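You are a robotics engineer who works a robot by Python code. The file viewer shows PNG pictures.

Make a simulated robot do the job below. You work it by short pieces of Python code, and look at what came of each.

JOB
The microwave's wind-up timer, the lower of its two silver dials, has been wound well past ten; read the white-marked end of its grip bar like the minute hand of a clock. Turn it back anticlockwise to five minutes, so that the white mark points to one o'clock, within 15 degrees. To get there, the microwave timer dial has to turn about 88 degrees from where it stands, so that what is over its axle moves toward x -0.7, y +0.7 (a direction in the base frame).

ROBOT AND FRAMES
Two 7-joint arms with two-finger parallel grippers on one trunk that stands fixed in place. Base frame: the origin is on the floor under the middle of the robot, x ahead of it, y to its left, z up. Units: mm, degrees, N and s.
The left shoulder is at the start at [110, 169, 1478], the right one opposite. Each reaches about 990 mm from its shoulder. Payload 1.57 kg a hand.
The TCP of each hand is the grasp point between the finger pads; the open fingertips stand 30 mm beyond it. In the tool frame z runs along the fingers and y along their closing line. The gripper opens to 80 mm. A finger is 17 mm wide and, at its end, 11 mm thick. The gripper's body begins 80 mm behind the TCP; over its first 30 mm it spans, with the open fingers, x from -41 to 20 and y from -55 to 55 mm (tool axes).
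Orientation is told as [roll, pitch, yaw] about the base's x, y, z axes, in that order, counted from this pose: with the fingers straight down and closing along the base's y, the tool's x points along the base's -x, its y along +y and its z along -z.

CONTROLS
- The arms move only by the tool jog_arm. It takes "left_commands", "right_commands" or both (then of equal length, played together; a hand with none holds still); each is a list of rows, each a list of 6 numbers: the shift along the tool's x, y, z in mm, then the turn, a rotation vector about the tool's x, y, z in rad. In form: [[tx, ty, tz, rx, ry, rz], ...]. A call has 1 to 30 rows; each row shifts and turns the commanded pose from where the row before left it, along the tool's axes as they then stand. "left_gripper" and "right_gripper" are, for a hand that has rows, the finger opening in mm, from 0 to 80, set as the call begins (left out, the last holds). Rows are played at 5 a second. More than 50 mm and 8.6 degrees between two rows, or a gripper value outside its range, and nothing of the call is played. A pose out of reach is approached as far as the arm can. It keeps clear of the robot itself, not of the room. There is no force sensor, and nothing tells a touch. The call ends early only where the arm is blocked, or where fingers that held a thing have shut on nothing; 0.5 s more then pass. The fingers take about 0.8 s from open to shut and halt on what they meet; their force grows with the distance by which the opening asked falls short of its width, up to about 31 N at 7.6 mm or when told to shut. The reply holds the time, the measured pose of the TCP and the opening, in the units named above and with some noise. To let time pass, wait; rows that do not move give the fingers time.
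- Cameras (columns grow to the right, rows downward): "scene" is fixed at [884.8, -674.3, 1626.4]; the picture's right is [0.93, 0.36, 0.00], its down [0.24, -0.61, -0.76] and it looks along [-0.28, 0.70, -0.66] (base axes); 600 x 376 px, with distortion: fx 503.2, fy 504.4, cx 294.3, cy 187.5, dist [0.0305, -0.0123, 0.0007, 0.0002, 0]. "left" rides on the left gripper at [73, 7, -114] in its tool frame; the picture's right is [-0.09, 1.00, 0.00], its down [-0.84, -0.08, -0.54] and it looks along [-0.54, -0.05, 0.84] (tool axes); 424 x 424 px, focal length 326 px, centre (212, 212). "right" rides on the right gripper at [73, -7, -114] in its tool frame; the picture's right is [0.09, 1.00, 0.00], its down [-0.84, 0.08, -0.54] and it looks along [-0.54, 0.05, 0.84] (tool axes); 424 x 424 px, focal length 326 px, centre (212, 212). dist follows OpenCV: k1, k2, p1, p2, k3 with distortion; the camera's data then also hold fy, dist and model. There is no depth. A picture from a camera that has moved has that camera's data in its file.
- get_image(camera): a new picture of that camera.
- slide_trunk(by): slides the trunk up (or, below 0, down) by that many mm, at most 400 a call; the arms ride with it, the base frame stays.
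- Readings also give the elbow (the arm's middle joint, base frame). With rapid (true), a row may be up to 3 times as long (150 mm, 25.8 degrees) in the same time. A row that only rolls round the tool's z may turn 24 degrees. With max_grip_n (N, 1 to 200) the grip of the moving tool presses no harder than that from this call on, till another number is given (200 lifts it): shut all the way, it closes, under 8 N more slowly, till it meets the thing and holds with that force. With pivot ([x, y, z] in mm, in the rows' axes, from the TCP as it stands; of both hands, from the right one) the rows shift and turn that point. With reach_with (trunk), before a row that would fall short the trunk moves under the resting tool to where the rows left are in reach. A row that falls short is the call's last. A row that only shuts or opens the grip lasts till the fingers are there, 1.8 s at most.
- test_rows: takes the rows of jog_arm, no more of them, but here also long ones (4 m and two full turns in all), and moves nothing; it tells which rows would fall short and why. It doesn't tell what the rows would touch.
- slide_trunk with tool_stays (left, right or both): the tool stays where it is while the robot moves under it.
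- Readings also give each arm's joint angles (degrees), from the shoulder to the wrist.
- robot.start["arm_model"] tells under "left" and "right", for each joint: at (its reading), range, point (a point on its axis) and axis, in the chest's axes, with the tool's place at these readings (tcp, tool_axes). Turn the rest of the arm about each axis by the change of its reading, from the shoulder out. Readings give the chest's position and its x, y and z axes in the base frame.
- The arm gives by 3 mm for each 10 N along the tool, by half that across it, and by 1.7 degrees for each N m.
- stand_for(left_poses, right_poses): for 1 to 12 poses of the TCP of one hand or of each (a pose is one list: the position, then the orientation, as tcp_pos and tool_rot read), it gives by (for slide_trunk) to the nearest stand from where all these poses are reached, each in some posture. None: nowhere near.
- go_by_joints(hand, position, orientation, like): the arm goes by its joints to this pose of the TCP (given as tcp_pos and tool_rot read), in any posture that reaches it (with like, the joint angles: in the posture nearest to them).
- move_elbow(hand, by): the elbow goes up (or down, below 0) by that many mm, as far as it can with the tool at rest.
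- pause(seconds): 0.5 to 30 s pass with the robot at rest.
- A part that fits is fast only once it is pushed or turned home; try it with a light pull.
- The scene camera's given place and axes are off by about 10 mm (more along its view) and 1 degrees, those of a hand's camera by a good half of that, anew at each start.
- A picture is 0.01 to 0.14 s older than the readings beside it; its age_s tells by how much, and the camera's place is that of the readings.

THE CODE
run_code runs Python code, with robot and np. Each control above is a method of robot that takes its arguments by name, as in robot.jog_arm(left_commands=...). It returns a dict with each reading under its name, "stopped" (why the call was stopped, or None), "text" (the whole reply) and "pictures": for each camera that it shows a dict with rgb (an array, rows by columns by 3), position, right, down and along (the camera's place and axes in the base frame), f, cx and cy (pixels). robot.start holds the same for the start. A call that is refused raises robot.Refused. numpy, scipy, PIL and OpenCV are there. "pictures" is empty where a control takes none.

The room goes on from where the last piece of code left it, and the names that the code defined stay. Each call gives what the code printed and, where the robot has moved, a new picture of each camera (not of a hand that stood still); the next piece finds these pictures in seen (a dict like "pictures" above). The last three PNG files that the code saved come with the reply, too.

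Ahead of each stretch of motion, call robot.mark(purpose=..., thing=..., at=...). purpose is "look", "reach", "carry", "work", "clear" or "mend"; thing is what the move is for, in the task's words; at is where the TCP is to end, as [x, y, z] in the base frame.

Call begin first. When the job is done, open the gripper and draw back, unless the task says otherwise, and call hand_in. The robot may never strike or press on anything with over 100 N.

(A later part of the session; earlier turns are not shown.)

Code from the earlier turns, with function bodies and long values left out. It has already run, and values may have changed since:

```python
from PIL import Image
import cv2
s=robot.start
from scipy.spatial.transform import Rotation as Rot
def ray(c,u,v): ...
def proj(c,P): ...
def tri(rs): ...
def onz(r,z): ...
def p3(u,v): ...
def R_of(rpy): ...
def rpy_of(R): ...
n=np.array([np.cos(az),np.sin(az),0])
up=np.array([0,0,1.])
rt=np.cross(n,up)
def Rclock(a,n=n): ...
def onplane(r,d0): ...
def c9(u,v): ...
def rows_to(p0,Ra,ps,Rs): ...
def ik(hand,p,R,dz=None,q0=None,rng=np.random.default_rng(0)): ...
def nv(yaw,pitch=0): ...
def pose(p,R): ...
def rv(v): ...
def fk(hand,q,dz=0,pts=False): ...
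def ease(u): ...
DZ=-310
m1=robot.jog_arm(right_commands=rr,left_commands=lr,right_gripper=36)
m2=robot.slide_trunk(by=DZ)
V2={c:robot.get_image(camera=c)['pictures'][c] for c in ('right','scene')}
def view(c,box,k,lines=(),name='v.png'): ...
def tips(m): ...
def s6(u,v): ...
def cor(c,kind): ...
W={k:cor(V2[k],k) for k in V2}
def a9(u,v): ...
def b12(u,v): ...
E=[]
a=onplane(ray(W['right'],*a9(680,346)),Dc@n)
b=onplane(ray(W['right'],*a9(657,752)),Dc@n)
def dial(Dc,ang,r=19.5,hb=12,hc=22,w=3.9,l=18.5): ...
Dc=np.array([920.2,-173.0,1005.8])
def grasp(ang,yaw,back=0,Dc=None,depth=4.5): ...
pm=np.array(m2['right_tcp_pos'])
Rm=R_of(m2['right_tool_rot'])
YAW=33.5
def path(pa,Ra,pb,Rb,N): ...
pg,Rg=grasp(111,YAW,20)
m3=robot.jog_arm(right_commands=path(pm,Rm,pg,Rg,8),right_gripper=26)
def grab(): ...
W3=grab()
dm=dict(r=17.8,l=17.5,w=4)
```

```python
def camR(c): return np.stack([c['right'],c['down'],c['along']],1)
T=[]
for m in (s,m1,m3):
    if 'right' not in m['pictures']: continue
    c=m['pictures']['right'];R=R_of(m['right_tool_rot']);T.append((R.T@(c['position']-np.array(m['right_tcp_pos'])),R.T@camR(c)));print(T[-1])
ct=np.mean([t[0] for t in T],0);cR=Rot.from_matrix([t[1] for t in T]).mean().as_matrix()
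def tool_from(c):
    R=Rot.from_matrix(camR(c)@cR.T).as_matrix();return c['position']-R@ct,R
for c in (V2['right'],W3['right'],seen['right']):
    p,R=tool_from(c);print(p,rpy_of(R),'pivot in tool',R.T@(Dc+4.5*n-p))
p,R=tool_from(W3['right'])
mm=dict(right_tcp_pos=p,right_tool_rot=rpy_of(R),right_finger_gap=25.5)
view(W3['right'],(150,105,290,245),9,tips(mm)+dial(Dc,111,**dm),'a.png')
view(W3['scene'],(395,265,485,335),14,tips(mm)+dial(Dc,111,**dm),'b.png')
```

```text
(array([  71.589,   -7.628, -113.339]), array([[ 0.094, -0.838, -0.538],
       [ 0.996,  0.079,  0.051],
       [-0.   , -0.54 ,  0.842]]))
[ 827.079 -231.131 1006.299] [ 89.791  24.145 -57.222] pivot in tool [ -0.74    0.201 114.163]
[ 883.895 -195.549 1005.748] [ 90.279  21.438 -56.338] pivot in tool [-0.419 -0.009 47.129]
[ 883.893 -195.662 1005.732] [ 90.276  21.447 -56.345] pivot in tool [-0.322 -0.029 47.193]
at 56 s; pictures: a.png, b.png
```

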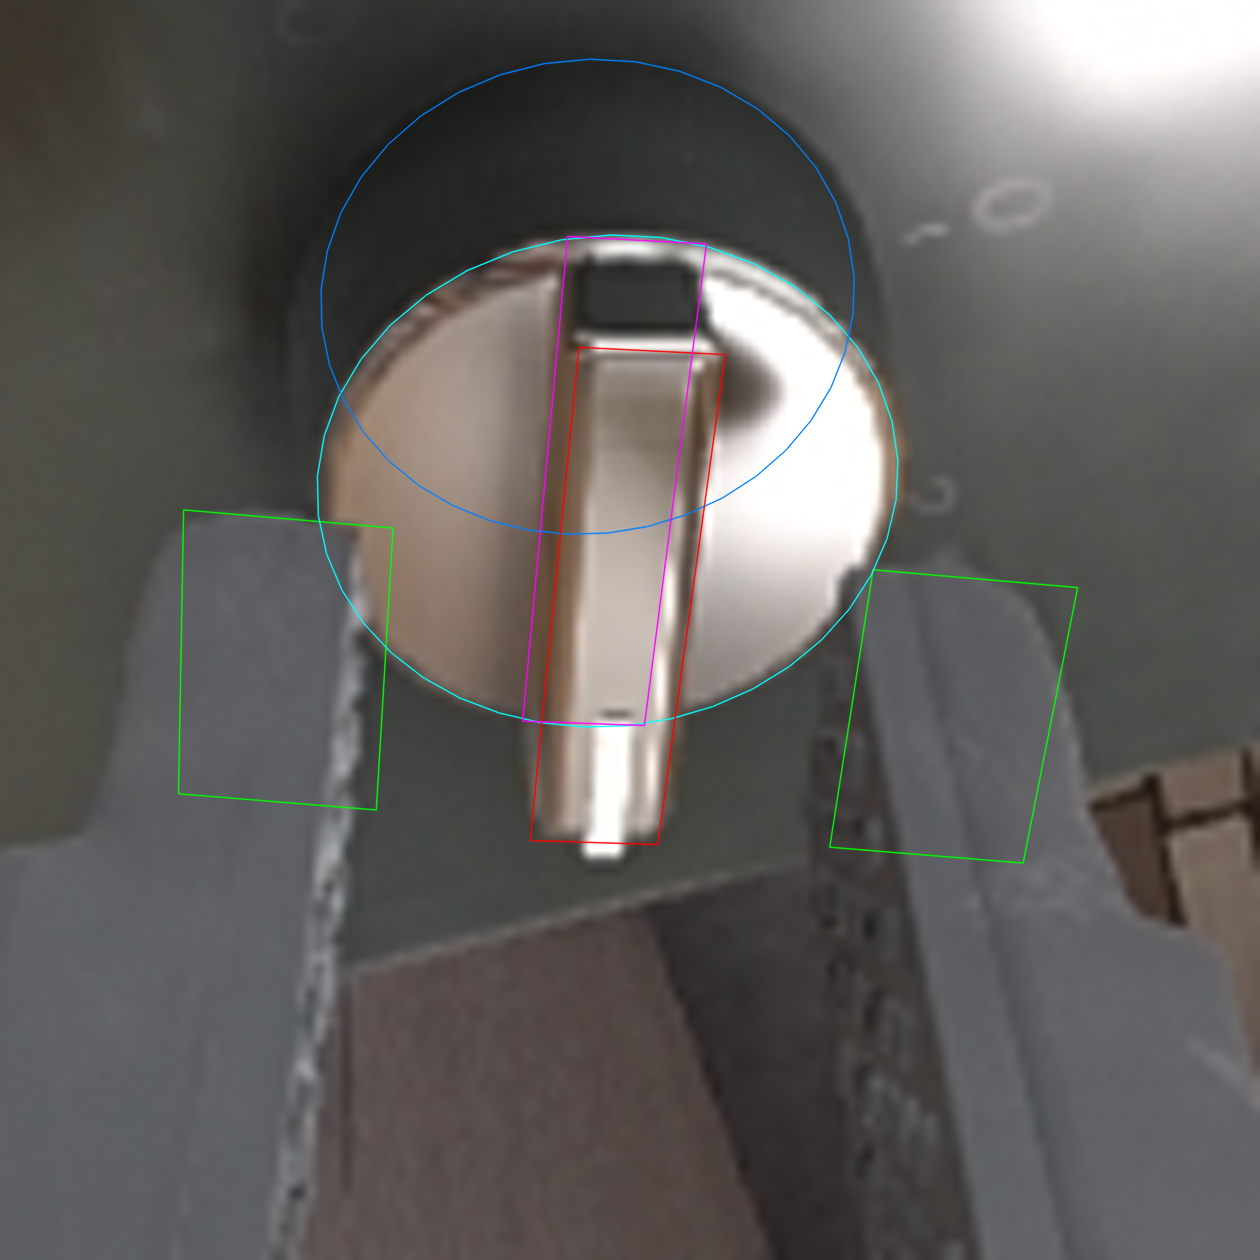

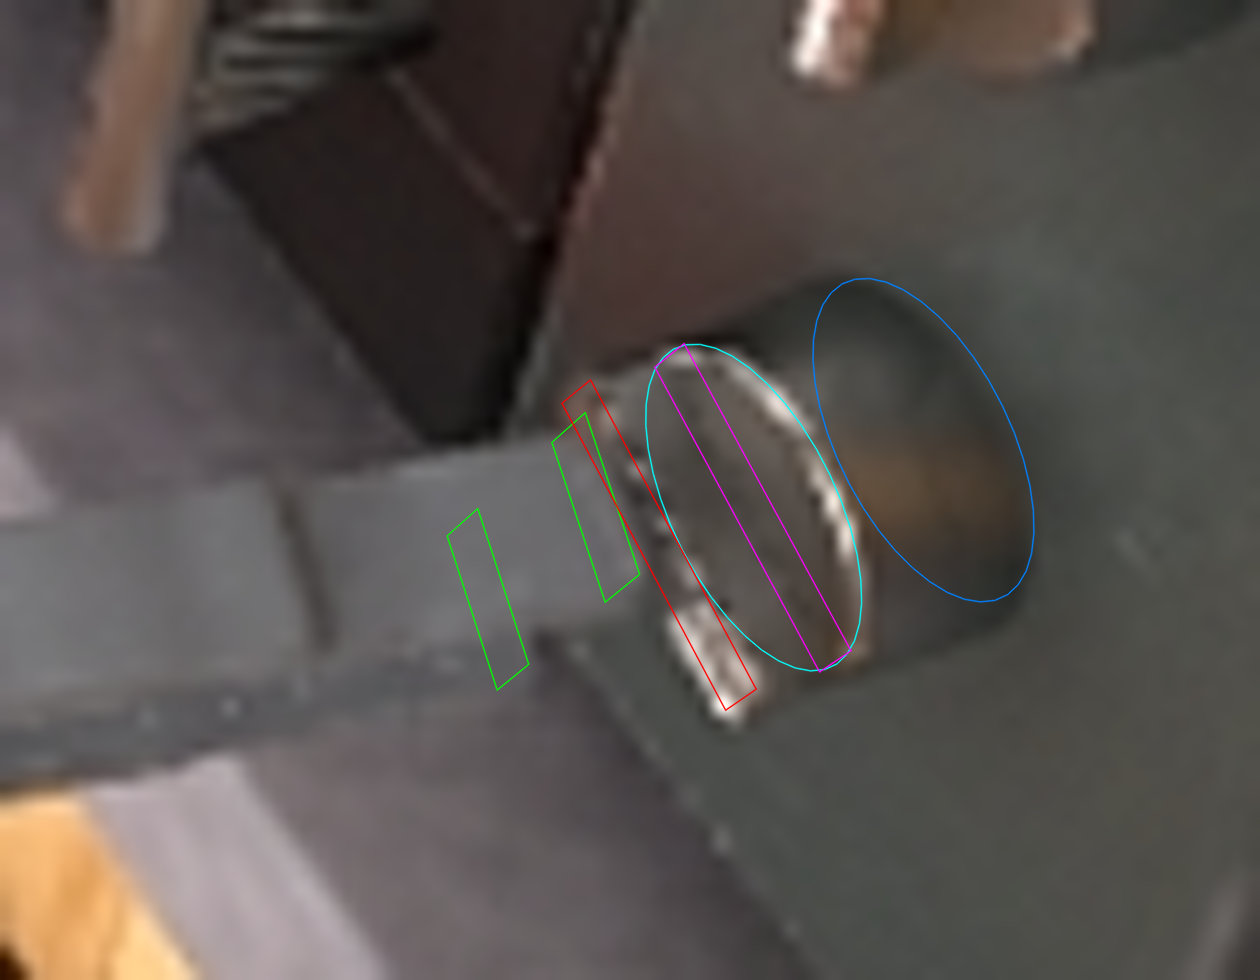

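```python
def cor(c,kind):
    c=dict(c)
    du,dv=(1.0,3.6) if kind=='right' else (2.2,0.4)
    c['cx']+=du;c['cy']+=dv;return c
Dc=Dc+1.8*R[:,1]
robot.mark(purpose='reach',thing='microwave timer dial',at=[float(x) for x in grasp(111,YAW)[0]])
d=np.array([-0.3,1.8,20.]);fr=np.diff([ease(i/5) for i in range(6)])
m4=robot.jog_arm(right_commands=[[float(x) for x in d*f]+[0,0,0] for f in fr])
print(m4['text'])
def check(m,ang):
    W=grab();p,R=tool_from(W['right']);print(p,rpy_of(R),'pivot in tool',R.T@(Dc+4.5*n-p))
    mm=dict(right_tcp_pos=p,right_tool_rot=rpy_of(R),right_finger_gap=m['right_finger_gap'])
    view(W['right'],(150,115,290,255),8,tips(mm)+dial(Dc,ang,**dm),'a.png')
    view(W['scene'],(405,265,495,335),13,tips(mm)+dial(Dc,ang,**dm),'b.png')
    view(W['scene'],(405,265,495,335),13,(),'c.png')
    return W,p,R
W4,p,R=check(m4,110.5)
```

```text
time: 58.8
left_tcp_pos: [611.6, 479.1, 917.6]
left_tool_rot: [0.0, 0.1, 35.0]
left_finger_gap: 79.9
left_joint angles: [55.6, 36.0, -15.0, 3.5, 10.2, -39.7, 13.2]
left_elbow: [429.3, 405.5, 1132.1]
right_tcp_pos: [900.8, -188.4, 1005.7]
right_tool_rot: [90.4, 21.4, -56.1]
right_finger_gap: 25.7
right_joint angles: [32.3, 27.7, -10.5, 3.7, 80.1, -15.4, 32.3]
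right_elbow: [499.5, -305.4, 981.4]
right joints allow a turn about the tool's z of: [180.0, -210.0]
trunk travel left (down, up): [-482.0, 408.0]
chest position: [2.9, 0.2, 1083.8]
chest axes: [[1.0, -0.0004, -0.0029], [0.0004, 1.0, -0.0001], [0.0029, 0.0001, 1.0]]
[ 900.056 -187.086 1005.741] [ 90.165  21.435 -56.258] pivot in tool [ 1.327  1.259 28.982]
at 61 s; pictures: scene, right, a.png, b.png, c.png
```

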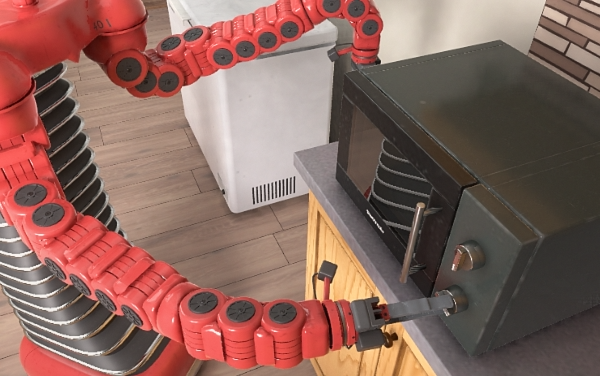

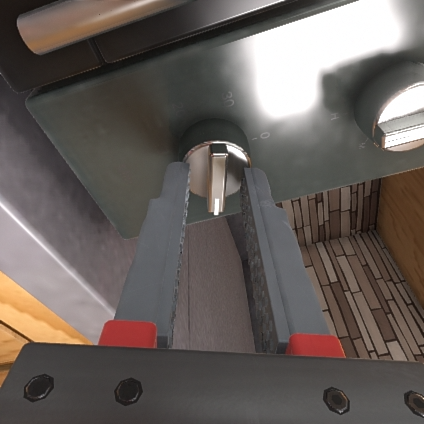

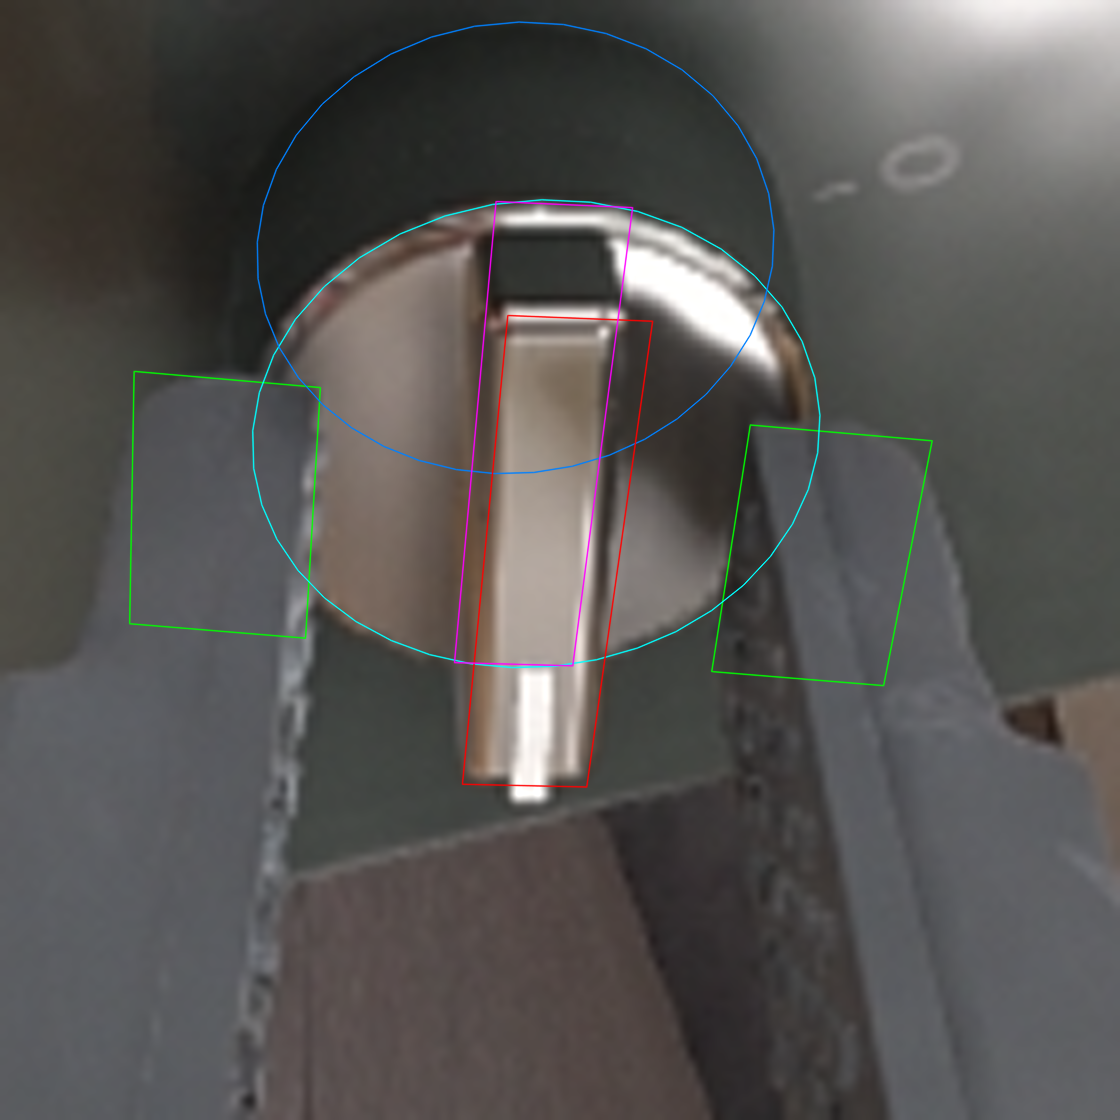

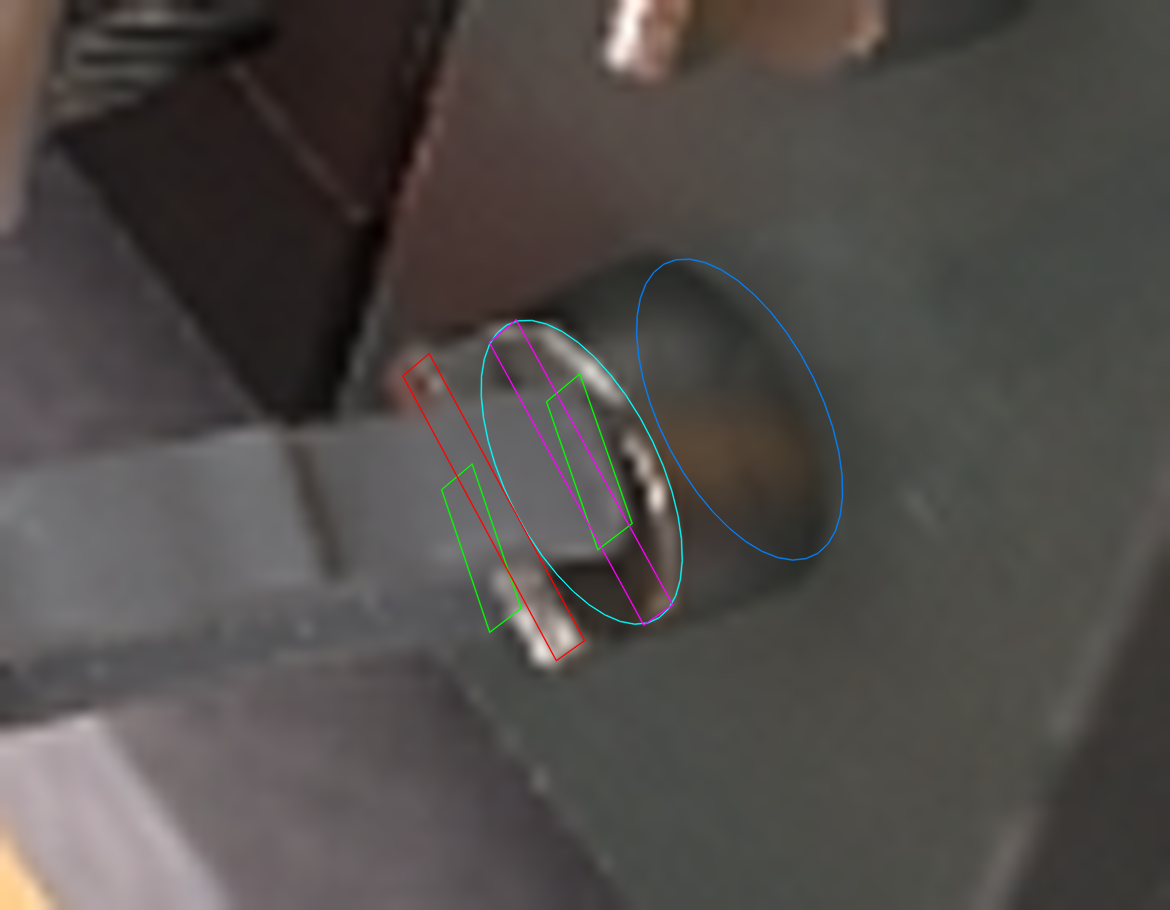

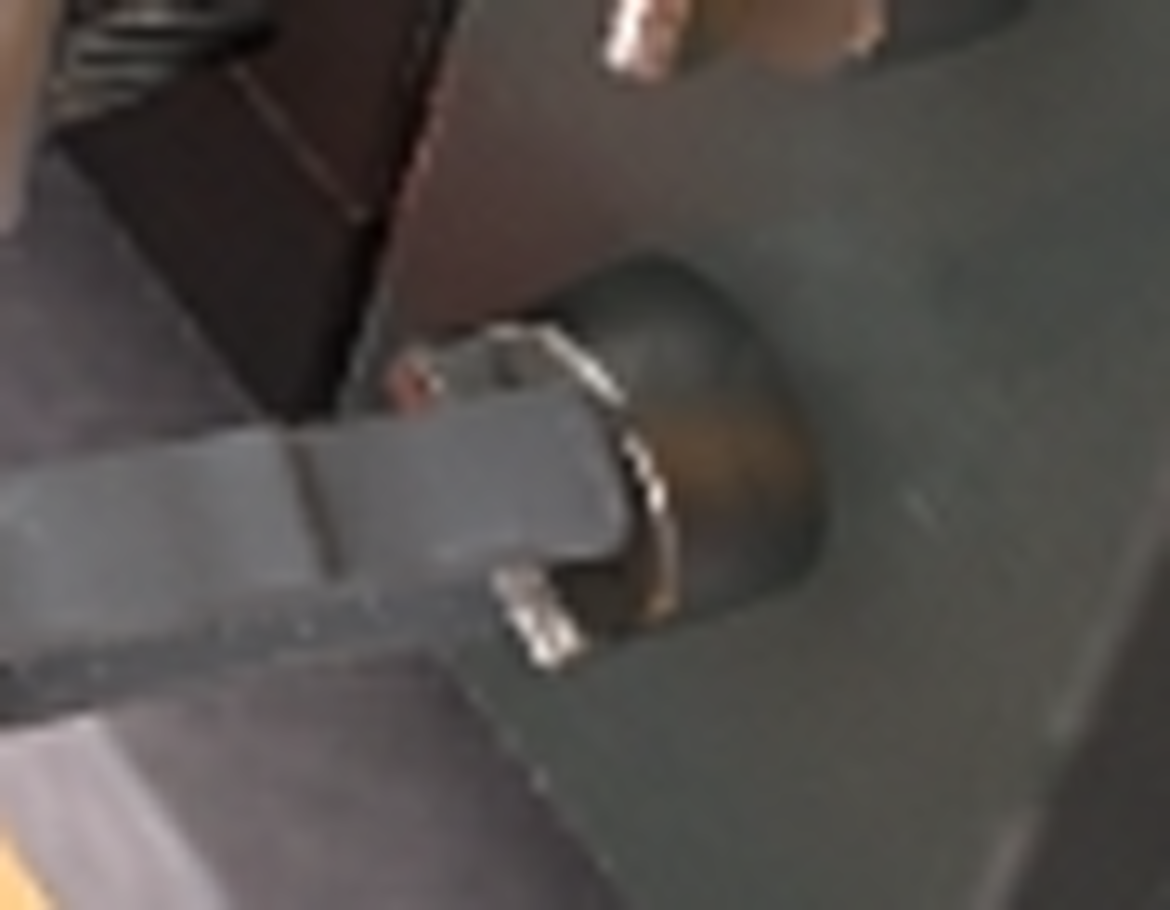

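```python
robot.mark(purpose='reach',thing='microwave timer dial grip bar',at=[float(x) for x in grasp(108,YAW)[0]])
m5=robot.jog_arm(right_commands=[[0.6,0.3,1.0,0,0,-0.028]]*2+[[0]*6]*4,right_gripper=0,max_grip_n=18)
print(m5['text'])
W5,p,R=check(m5,107.5)
```

```text
time: 62.6
left_tcp_pos: [611.8, 479.6, 917.2]
left_tool_rot: [0.0, 0.1, 35.0]
left_finger_gap: 79.9
left_joint angles: [55.5, 36.0, -15.0, 3.4, 10.2, -39.7, 13.2]
left_elbow: [429.3, 405.5, 1132.1]
right_tcp_pos: [902.3, -187.7, 1006.7]
right_tool_rot: [89.8, 20.8, -56.1]
right_finger_gap: 19.5
right_joint angles: [32.1, 27.9, -10.2, 3.5, 80.0, -15.5, 31.9]
right_elbow: [499.3, -307.3, 985.0]
right joints allow a turn about the tool's z of: [180.0, -210.0]
trunk travel left (down, up): [-483.0, 407.0]
chest position: [3.2, 0.5, 1083.9]
chest axes: [[1.0, 0.0002, -0.0031], [-0.0002, 1.0, -0.0003], [0.0031, 0.0003, 1.0]]
stopped in row 2 (right hand): the arm was blocked; the commanded pose is now the measured one
[ 900.538 -186.9   1007.035] [ 89.746  20.887 -56.276] pivot in tool [ 0.967  0.229 28.474]
at 65 s; pictures: scene, right, a.png, b.png, c.png
```

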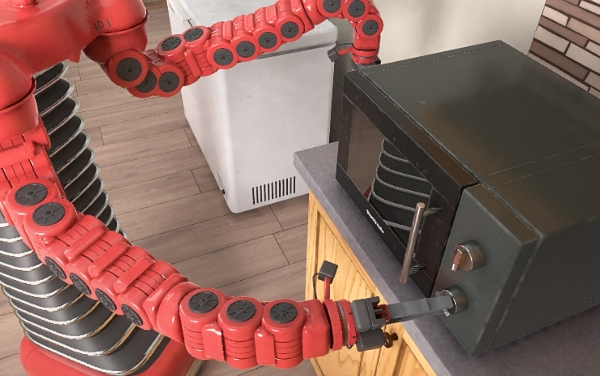

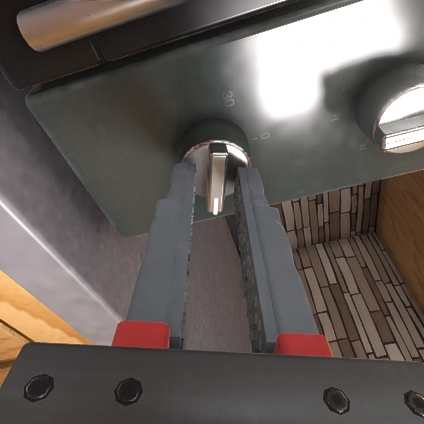

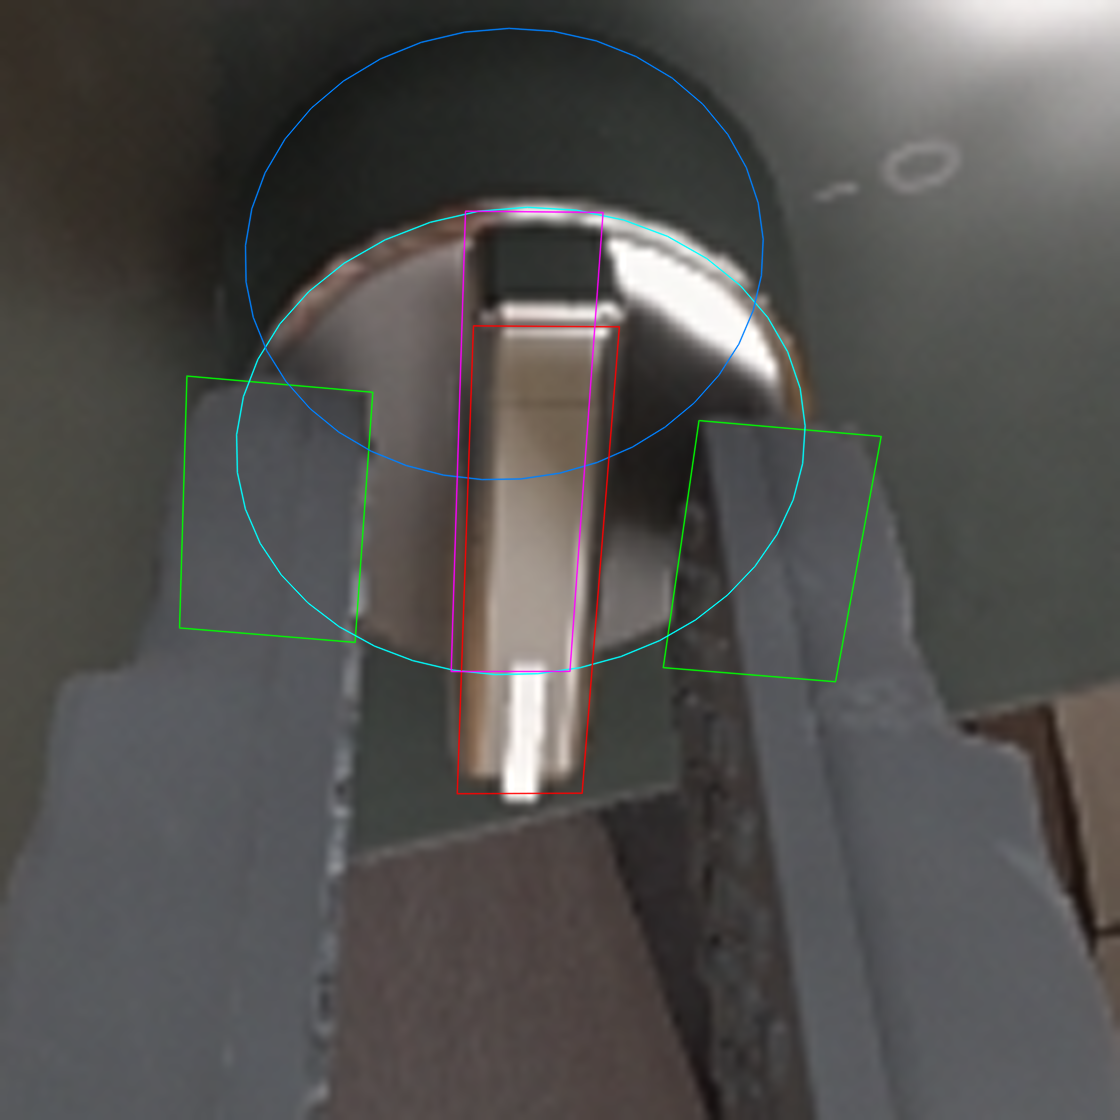

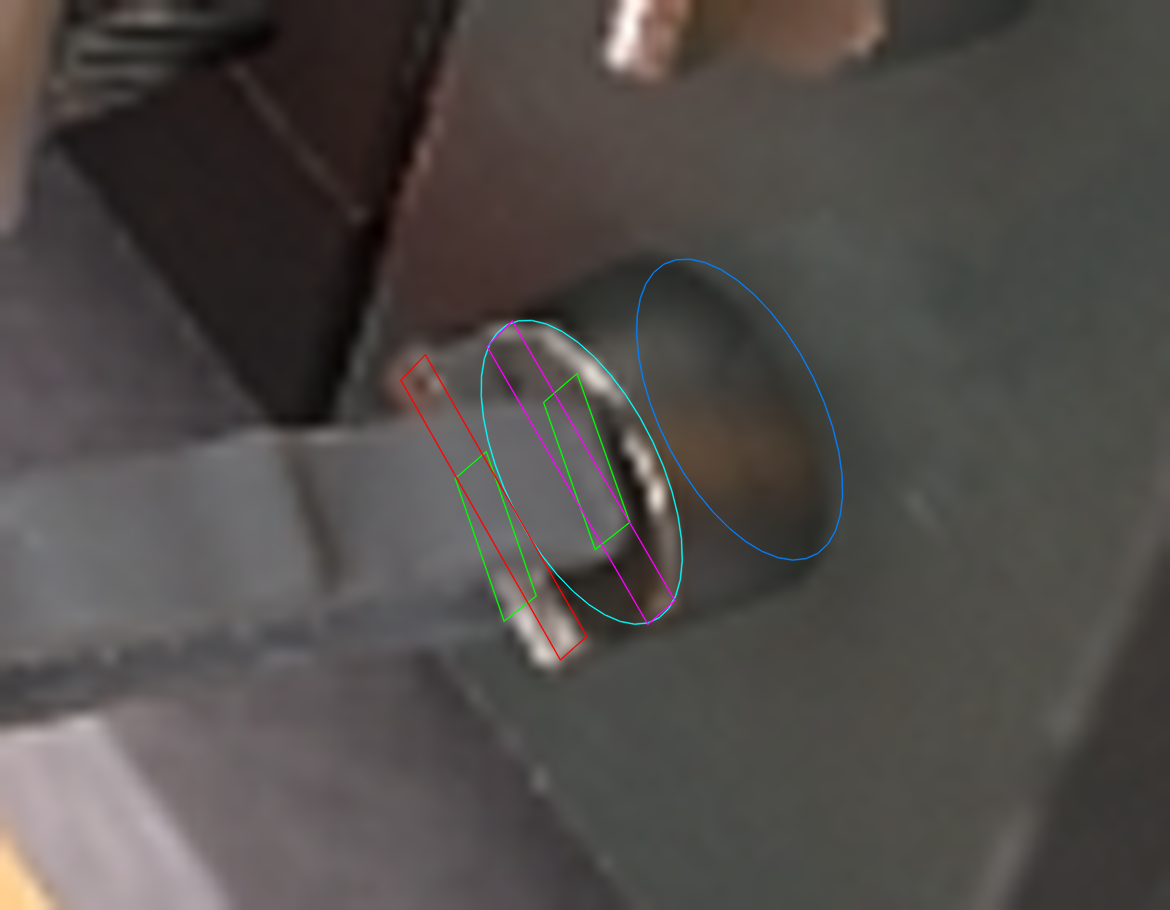

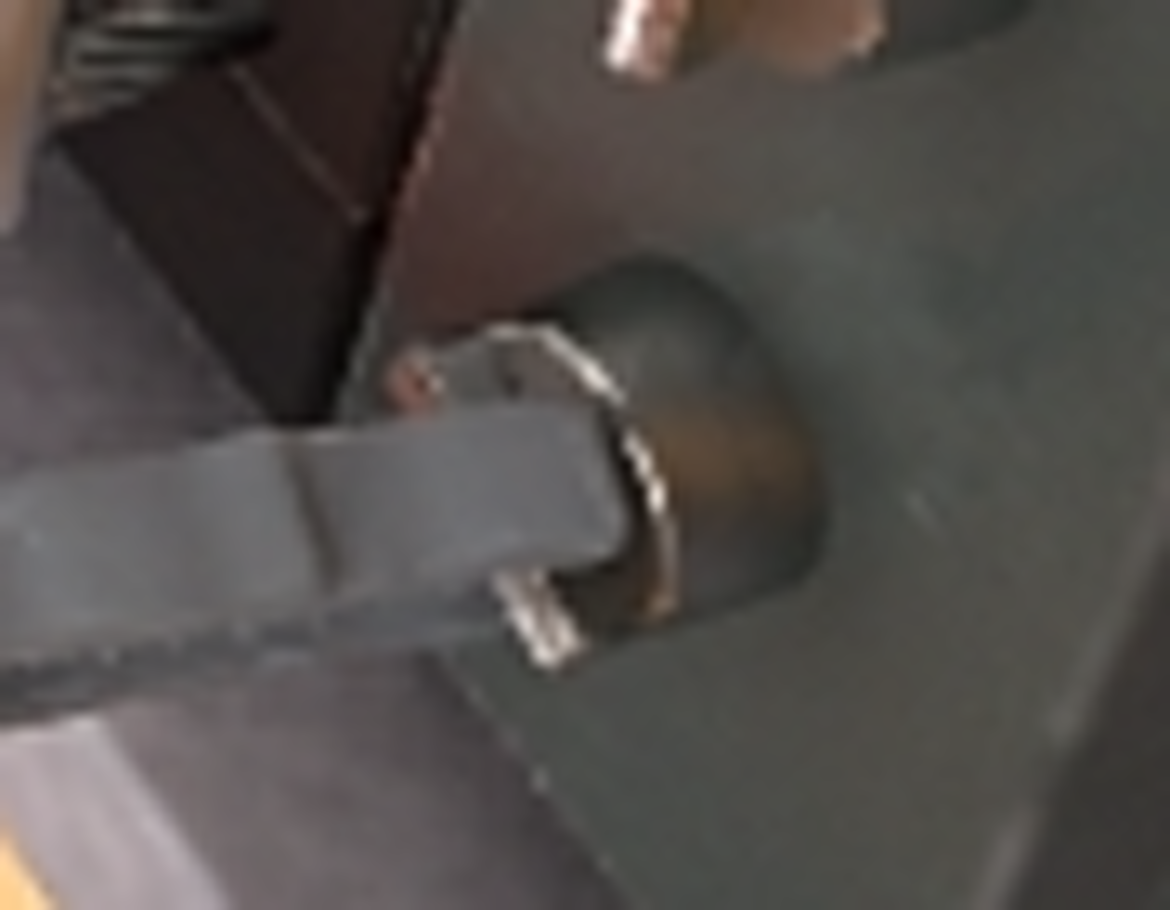

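```python
robot.mark(purpose='mend',thing='microwave timer dial grip bar',at=[float(x) for x in p-2*R[:,2]])
m6=robot.jog_arm(right_commands=[[1.0,0.3,-2.0,0,0,-0.035]]+[[0]*6]*5,right_gripper=0,max_grip_n=18)
print(m6['text'])
W6,p,R=check(m6,107)
```

```text
time: 66.9
left_tcp_pos: [612.0, 479.4, 917.1]
left_tool_rot: [0.0, 0.2, 35.0]
left_finger_gap: 79.9
left_joint angles: [55.6, 36.0, -15.0, 3.5, 10.2, -39.7, 13.2]
left_elbow: [429.3, 405.5, 1132.1]
right_tcp_pos: [901.0, -187.6, 1006.9]
right_tool_rot: [89.7, 18.6, -56.2]
right_finger_gap: 9.3
right_joint angles: [32.5, 27.6, -10.6, 4.0, 78.2, -15.5, 31.6]
right_elbow: [500.3, -303.7, 983.0]
right joints allow a turn about the tool's z of: [180.0, -200.0]
trunk travel left (down, up): [-483.0, 407.0]
chest position: [4.9, 1.0, 1083.5]
chest axes: [[1.0, -0.0001, -0.0036], [0.0001, 1.0, -0.0004], [0.0036, 0.0004, 1.0]]
[ 898.412 -187.264 1006.963] [ 89.736  18.712 -56.369] pivot in tool [ 0.201  0.614 30.442]
at 69 s; pictures: scene, right, a.png, b.png, c.png
```

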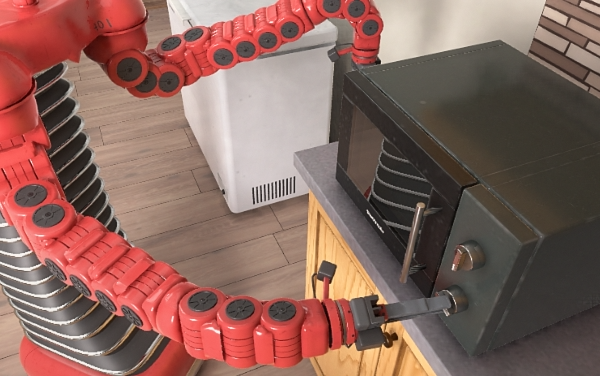

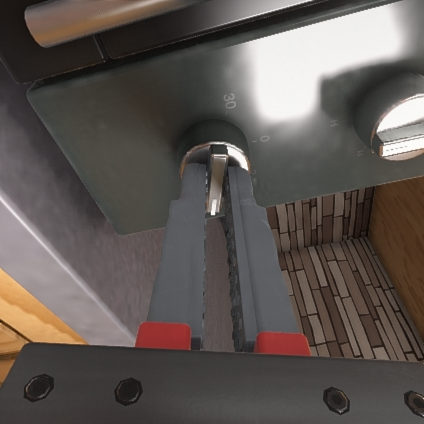

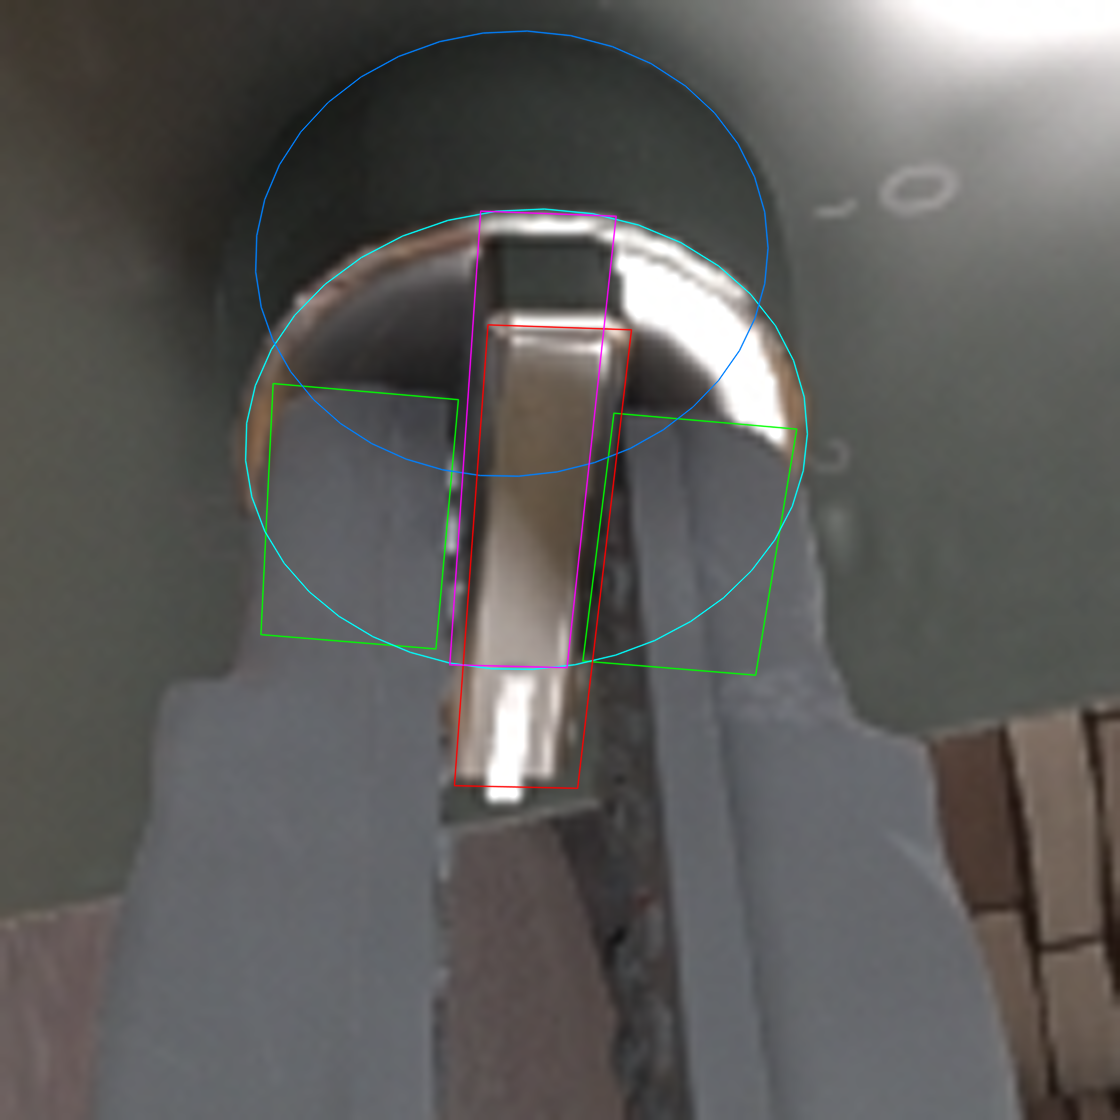

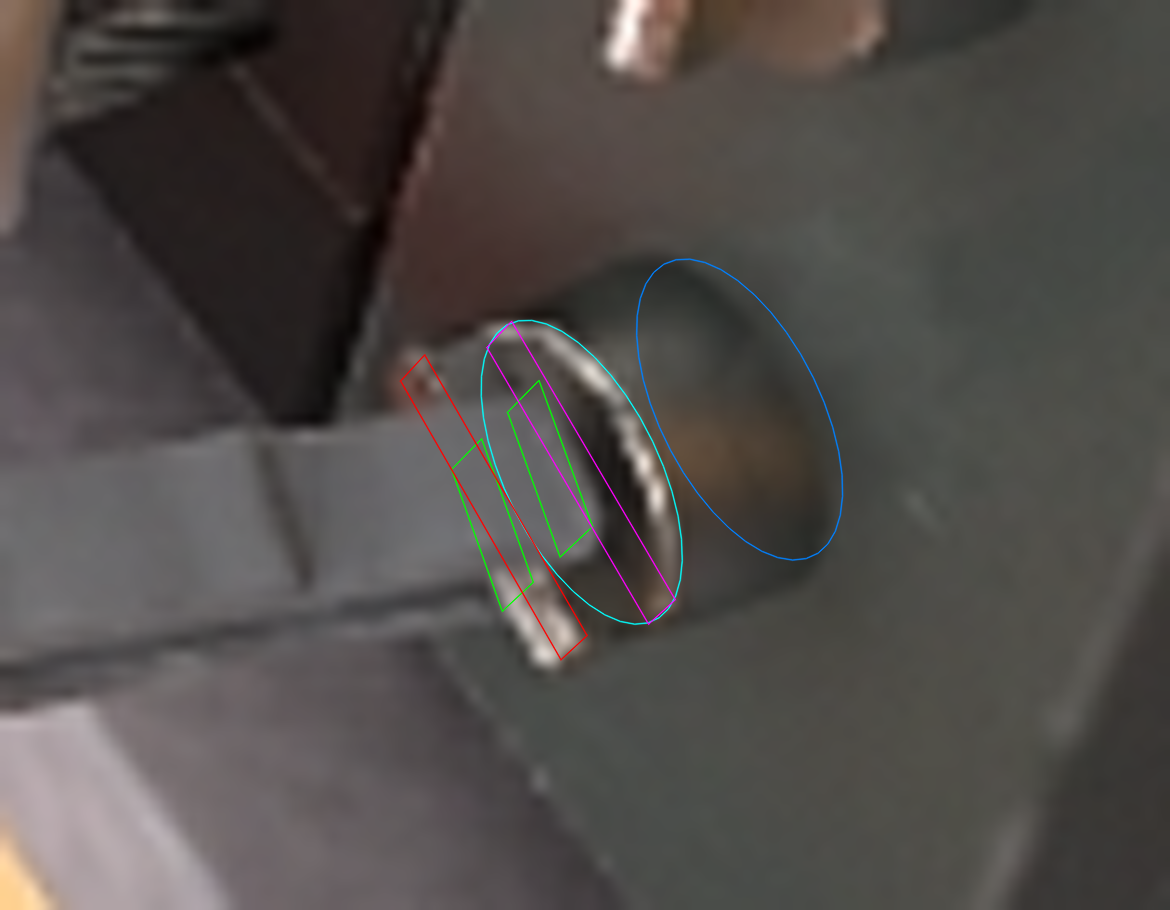

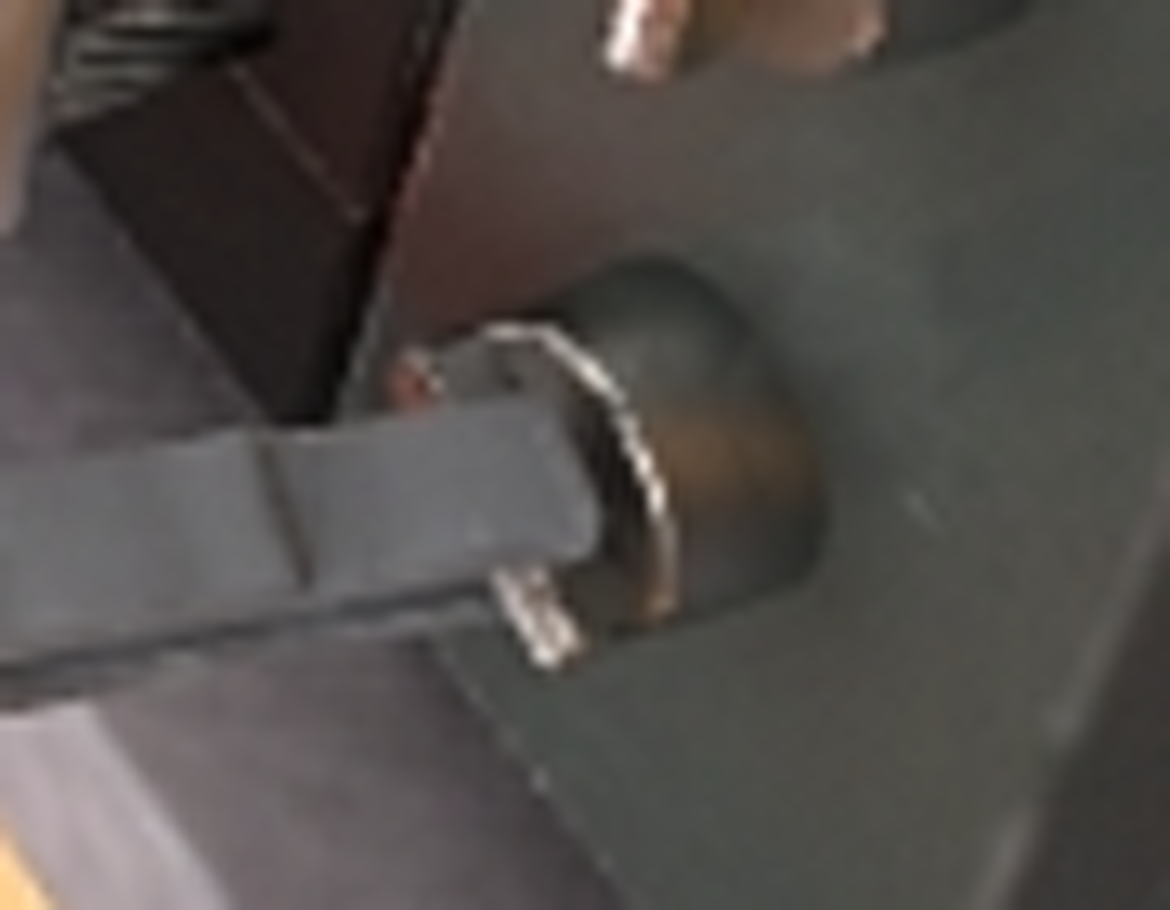

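```python
robot.mark(purpose='work',thing='microwave timer dial',at=[float(x) for x in m6['right_tcp_pos']])
fr=np.diff([ease(i/16) for i in range(17)])
m7=robot.jog_arm(right_commands=[[0,0,0,0,0,float(-np.radians(78)*f)] for f in fr])
print(m7['text'])
W7,p,R=check(m7,31)
```

```text
time: 73.8
left_tcp_pos: [611.7, 479.6, 917.3]
left_tool_rot: [-0.1, 0.1, 35.0]
left_finger_gap: 79.9
left_joint angles: [55.6, 35.9, -15.0, 3.5, 10.2, -39.7, 13.2]
left_elbow: [431.1, 410.5, 1133.5]
right_tcp_pos: [900.5, -187.3, 1007.4]
right_tool_rot: [90.4, -59.3, -56.6]
right_finger_gap: 10.3
right_joint angles: [19.1, 26.1, -1.3, 6.5, 78.5, -17.3, -41.4]
right_elbow: [504.8, -292.9, 962.1]
right joints allow a turn about the tool's z of: [260.0, -130.0]
trunk travel left (down, up): [-483.0, 407.0]
chest position: [4.6, 1.0, 1083.6]
chest axes: [[1.0, -0.0001, -0.0034], [0.0001, 1.0, -0.0004], [0.0034, 0.0004, 1.0]]
[ 897.84  -187.705 1005.957] [ 90.923 -59.251 -56.986] pivot in tool [-1.088  0.64  31.176]
at 76 s; pictures: scene, right, a.png, b.png, c.png
```

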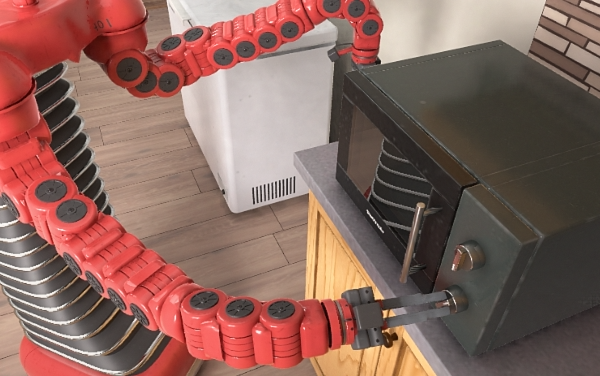

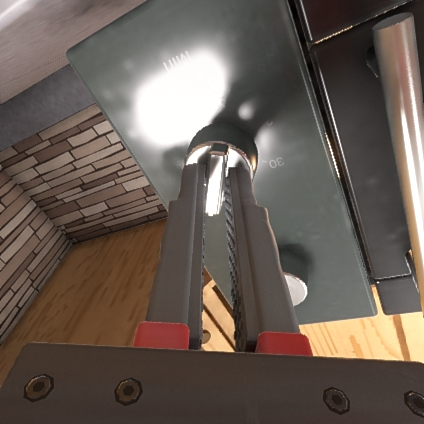

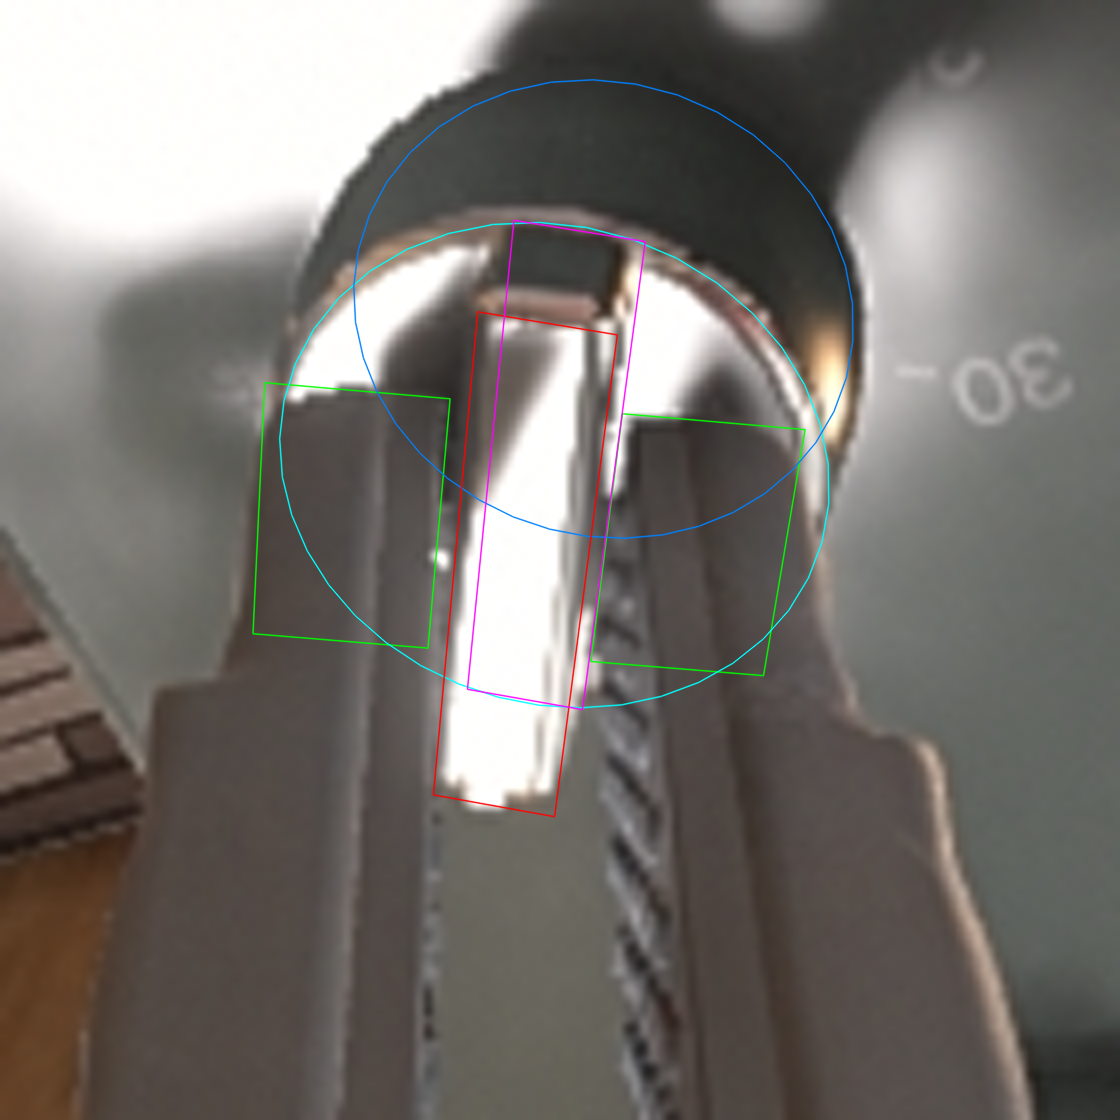

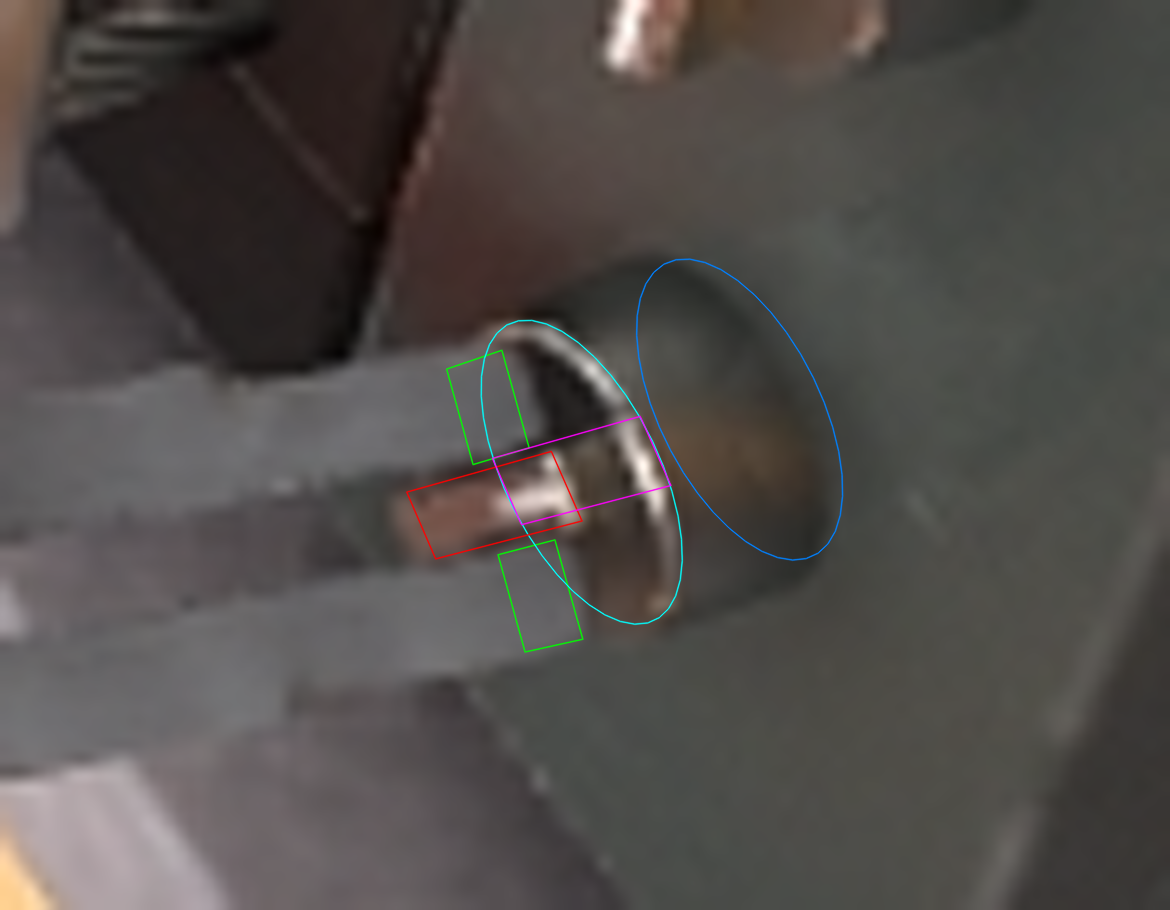

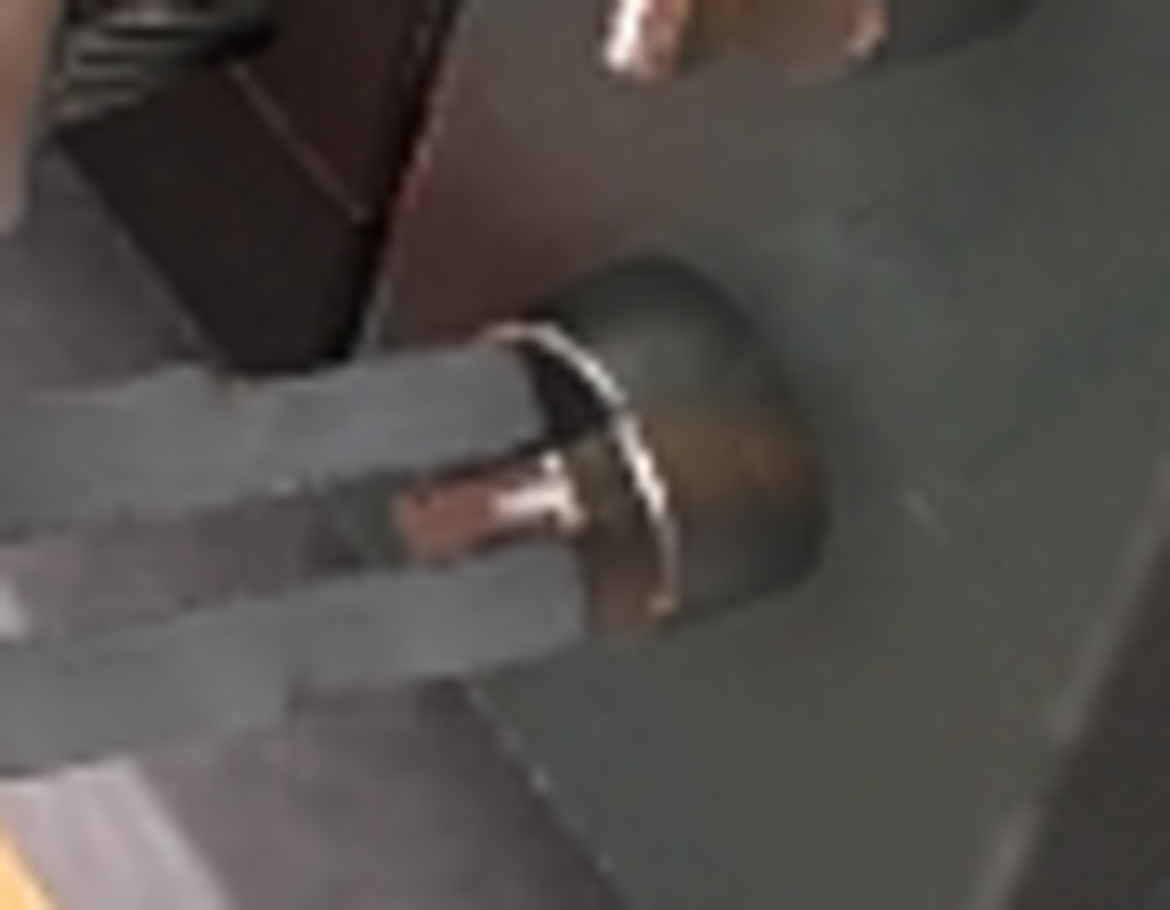

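```python
fr=np.diff([ease(i/9) for i in range(10)])
rows=[[0]*6]*2+[[0,0,float(-100*f),0,0,0] for f in fr]
t=robot.test_rows(right_commands=rows)['text'];print(t)
if 'every row' in t:
    robot.mark(purpose='clear',thing='microwave timer dial',at=[float(x) for x in np.array(m7['right_tcp_pos'])-100*R[:,2]])
    m8=robot.jog_arm(right_commands=rows,right_gripper=36)
    print(m8['text'])
    W8=grab()
    u,v=proj(W8['right'],Dc)[0].astype(int)
    view(W8['right'],(u-55,v-55,u+55,v+55),10,dial(Dc,30,**dm)[2:3],'a.png')
    view(W8['scene'],(410,220,520,330),10,dial(Dc,30,**dm)[2:3],'b.png')
    gx,gy=np.meshgrid(np.arange(-80,80,.25),np.arange(130,-90,-.25))
    PP=Dc+gx.reshape(-1,1)*rt+gy.reshape(-1,1)*up-W8['right']['position'];c=W8['right']
    q=PP@camR(c);mx=(q[:,0]/q[:,2]*c['f']+c['cx']).reshape(gx.shape).astype('f4');my=(q[:,1]/q[:,2]*c['f']+c['cy']).reshape(gx.shape).astype('f4')
    Image.fromarray(cv2.remap(c['rgb'],mx,my,cv2.INTER_CUBIC)).save('front.png')
```

```text
every row is in reach
time: 81.2
left_tcp_pos: [611.9, 479.4, 917.2]
left_tool_rot: [0.0, 0.2, 35.0]
left_finger_gap: 79.9
left_joint angles: [55.5, 36.0, -15.0, 3.4, 10.2, -39.7, 13.1]
left_elbow: [431.8, 410.2, 1132.9]
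right_tcp_pos: [815.6, -242.9, 1006.7]
right_tool_rot: [89.4, -59.3, -55.7]
right_finger_gap: 35.9
right_joint angles: [22.5, 20.1, 3.2, 16.1, 75.3, -21.9, -20.5]
right_elbow: [447.0, -336.9, 908.6]
right joints allow a turn about the tool's z of: [220.0, -150.0]
trunk travel left (down, up): [-483.0, 407.0]
chest position: [4.4, 1.0, 1083.5]
chest axes: [[1.0, 0.0, -0.0032], [0.0, 1.0, -0.0003], [0.0032, 0.0003, 1.0]]
at 83 s; pictures: scene, right, a.png, b.png, front.png
```

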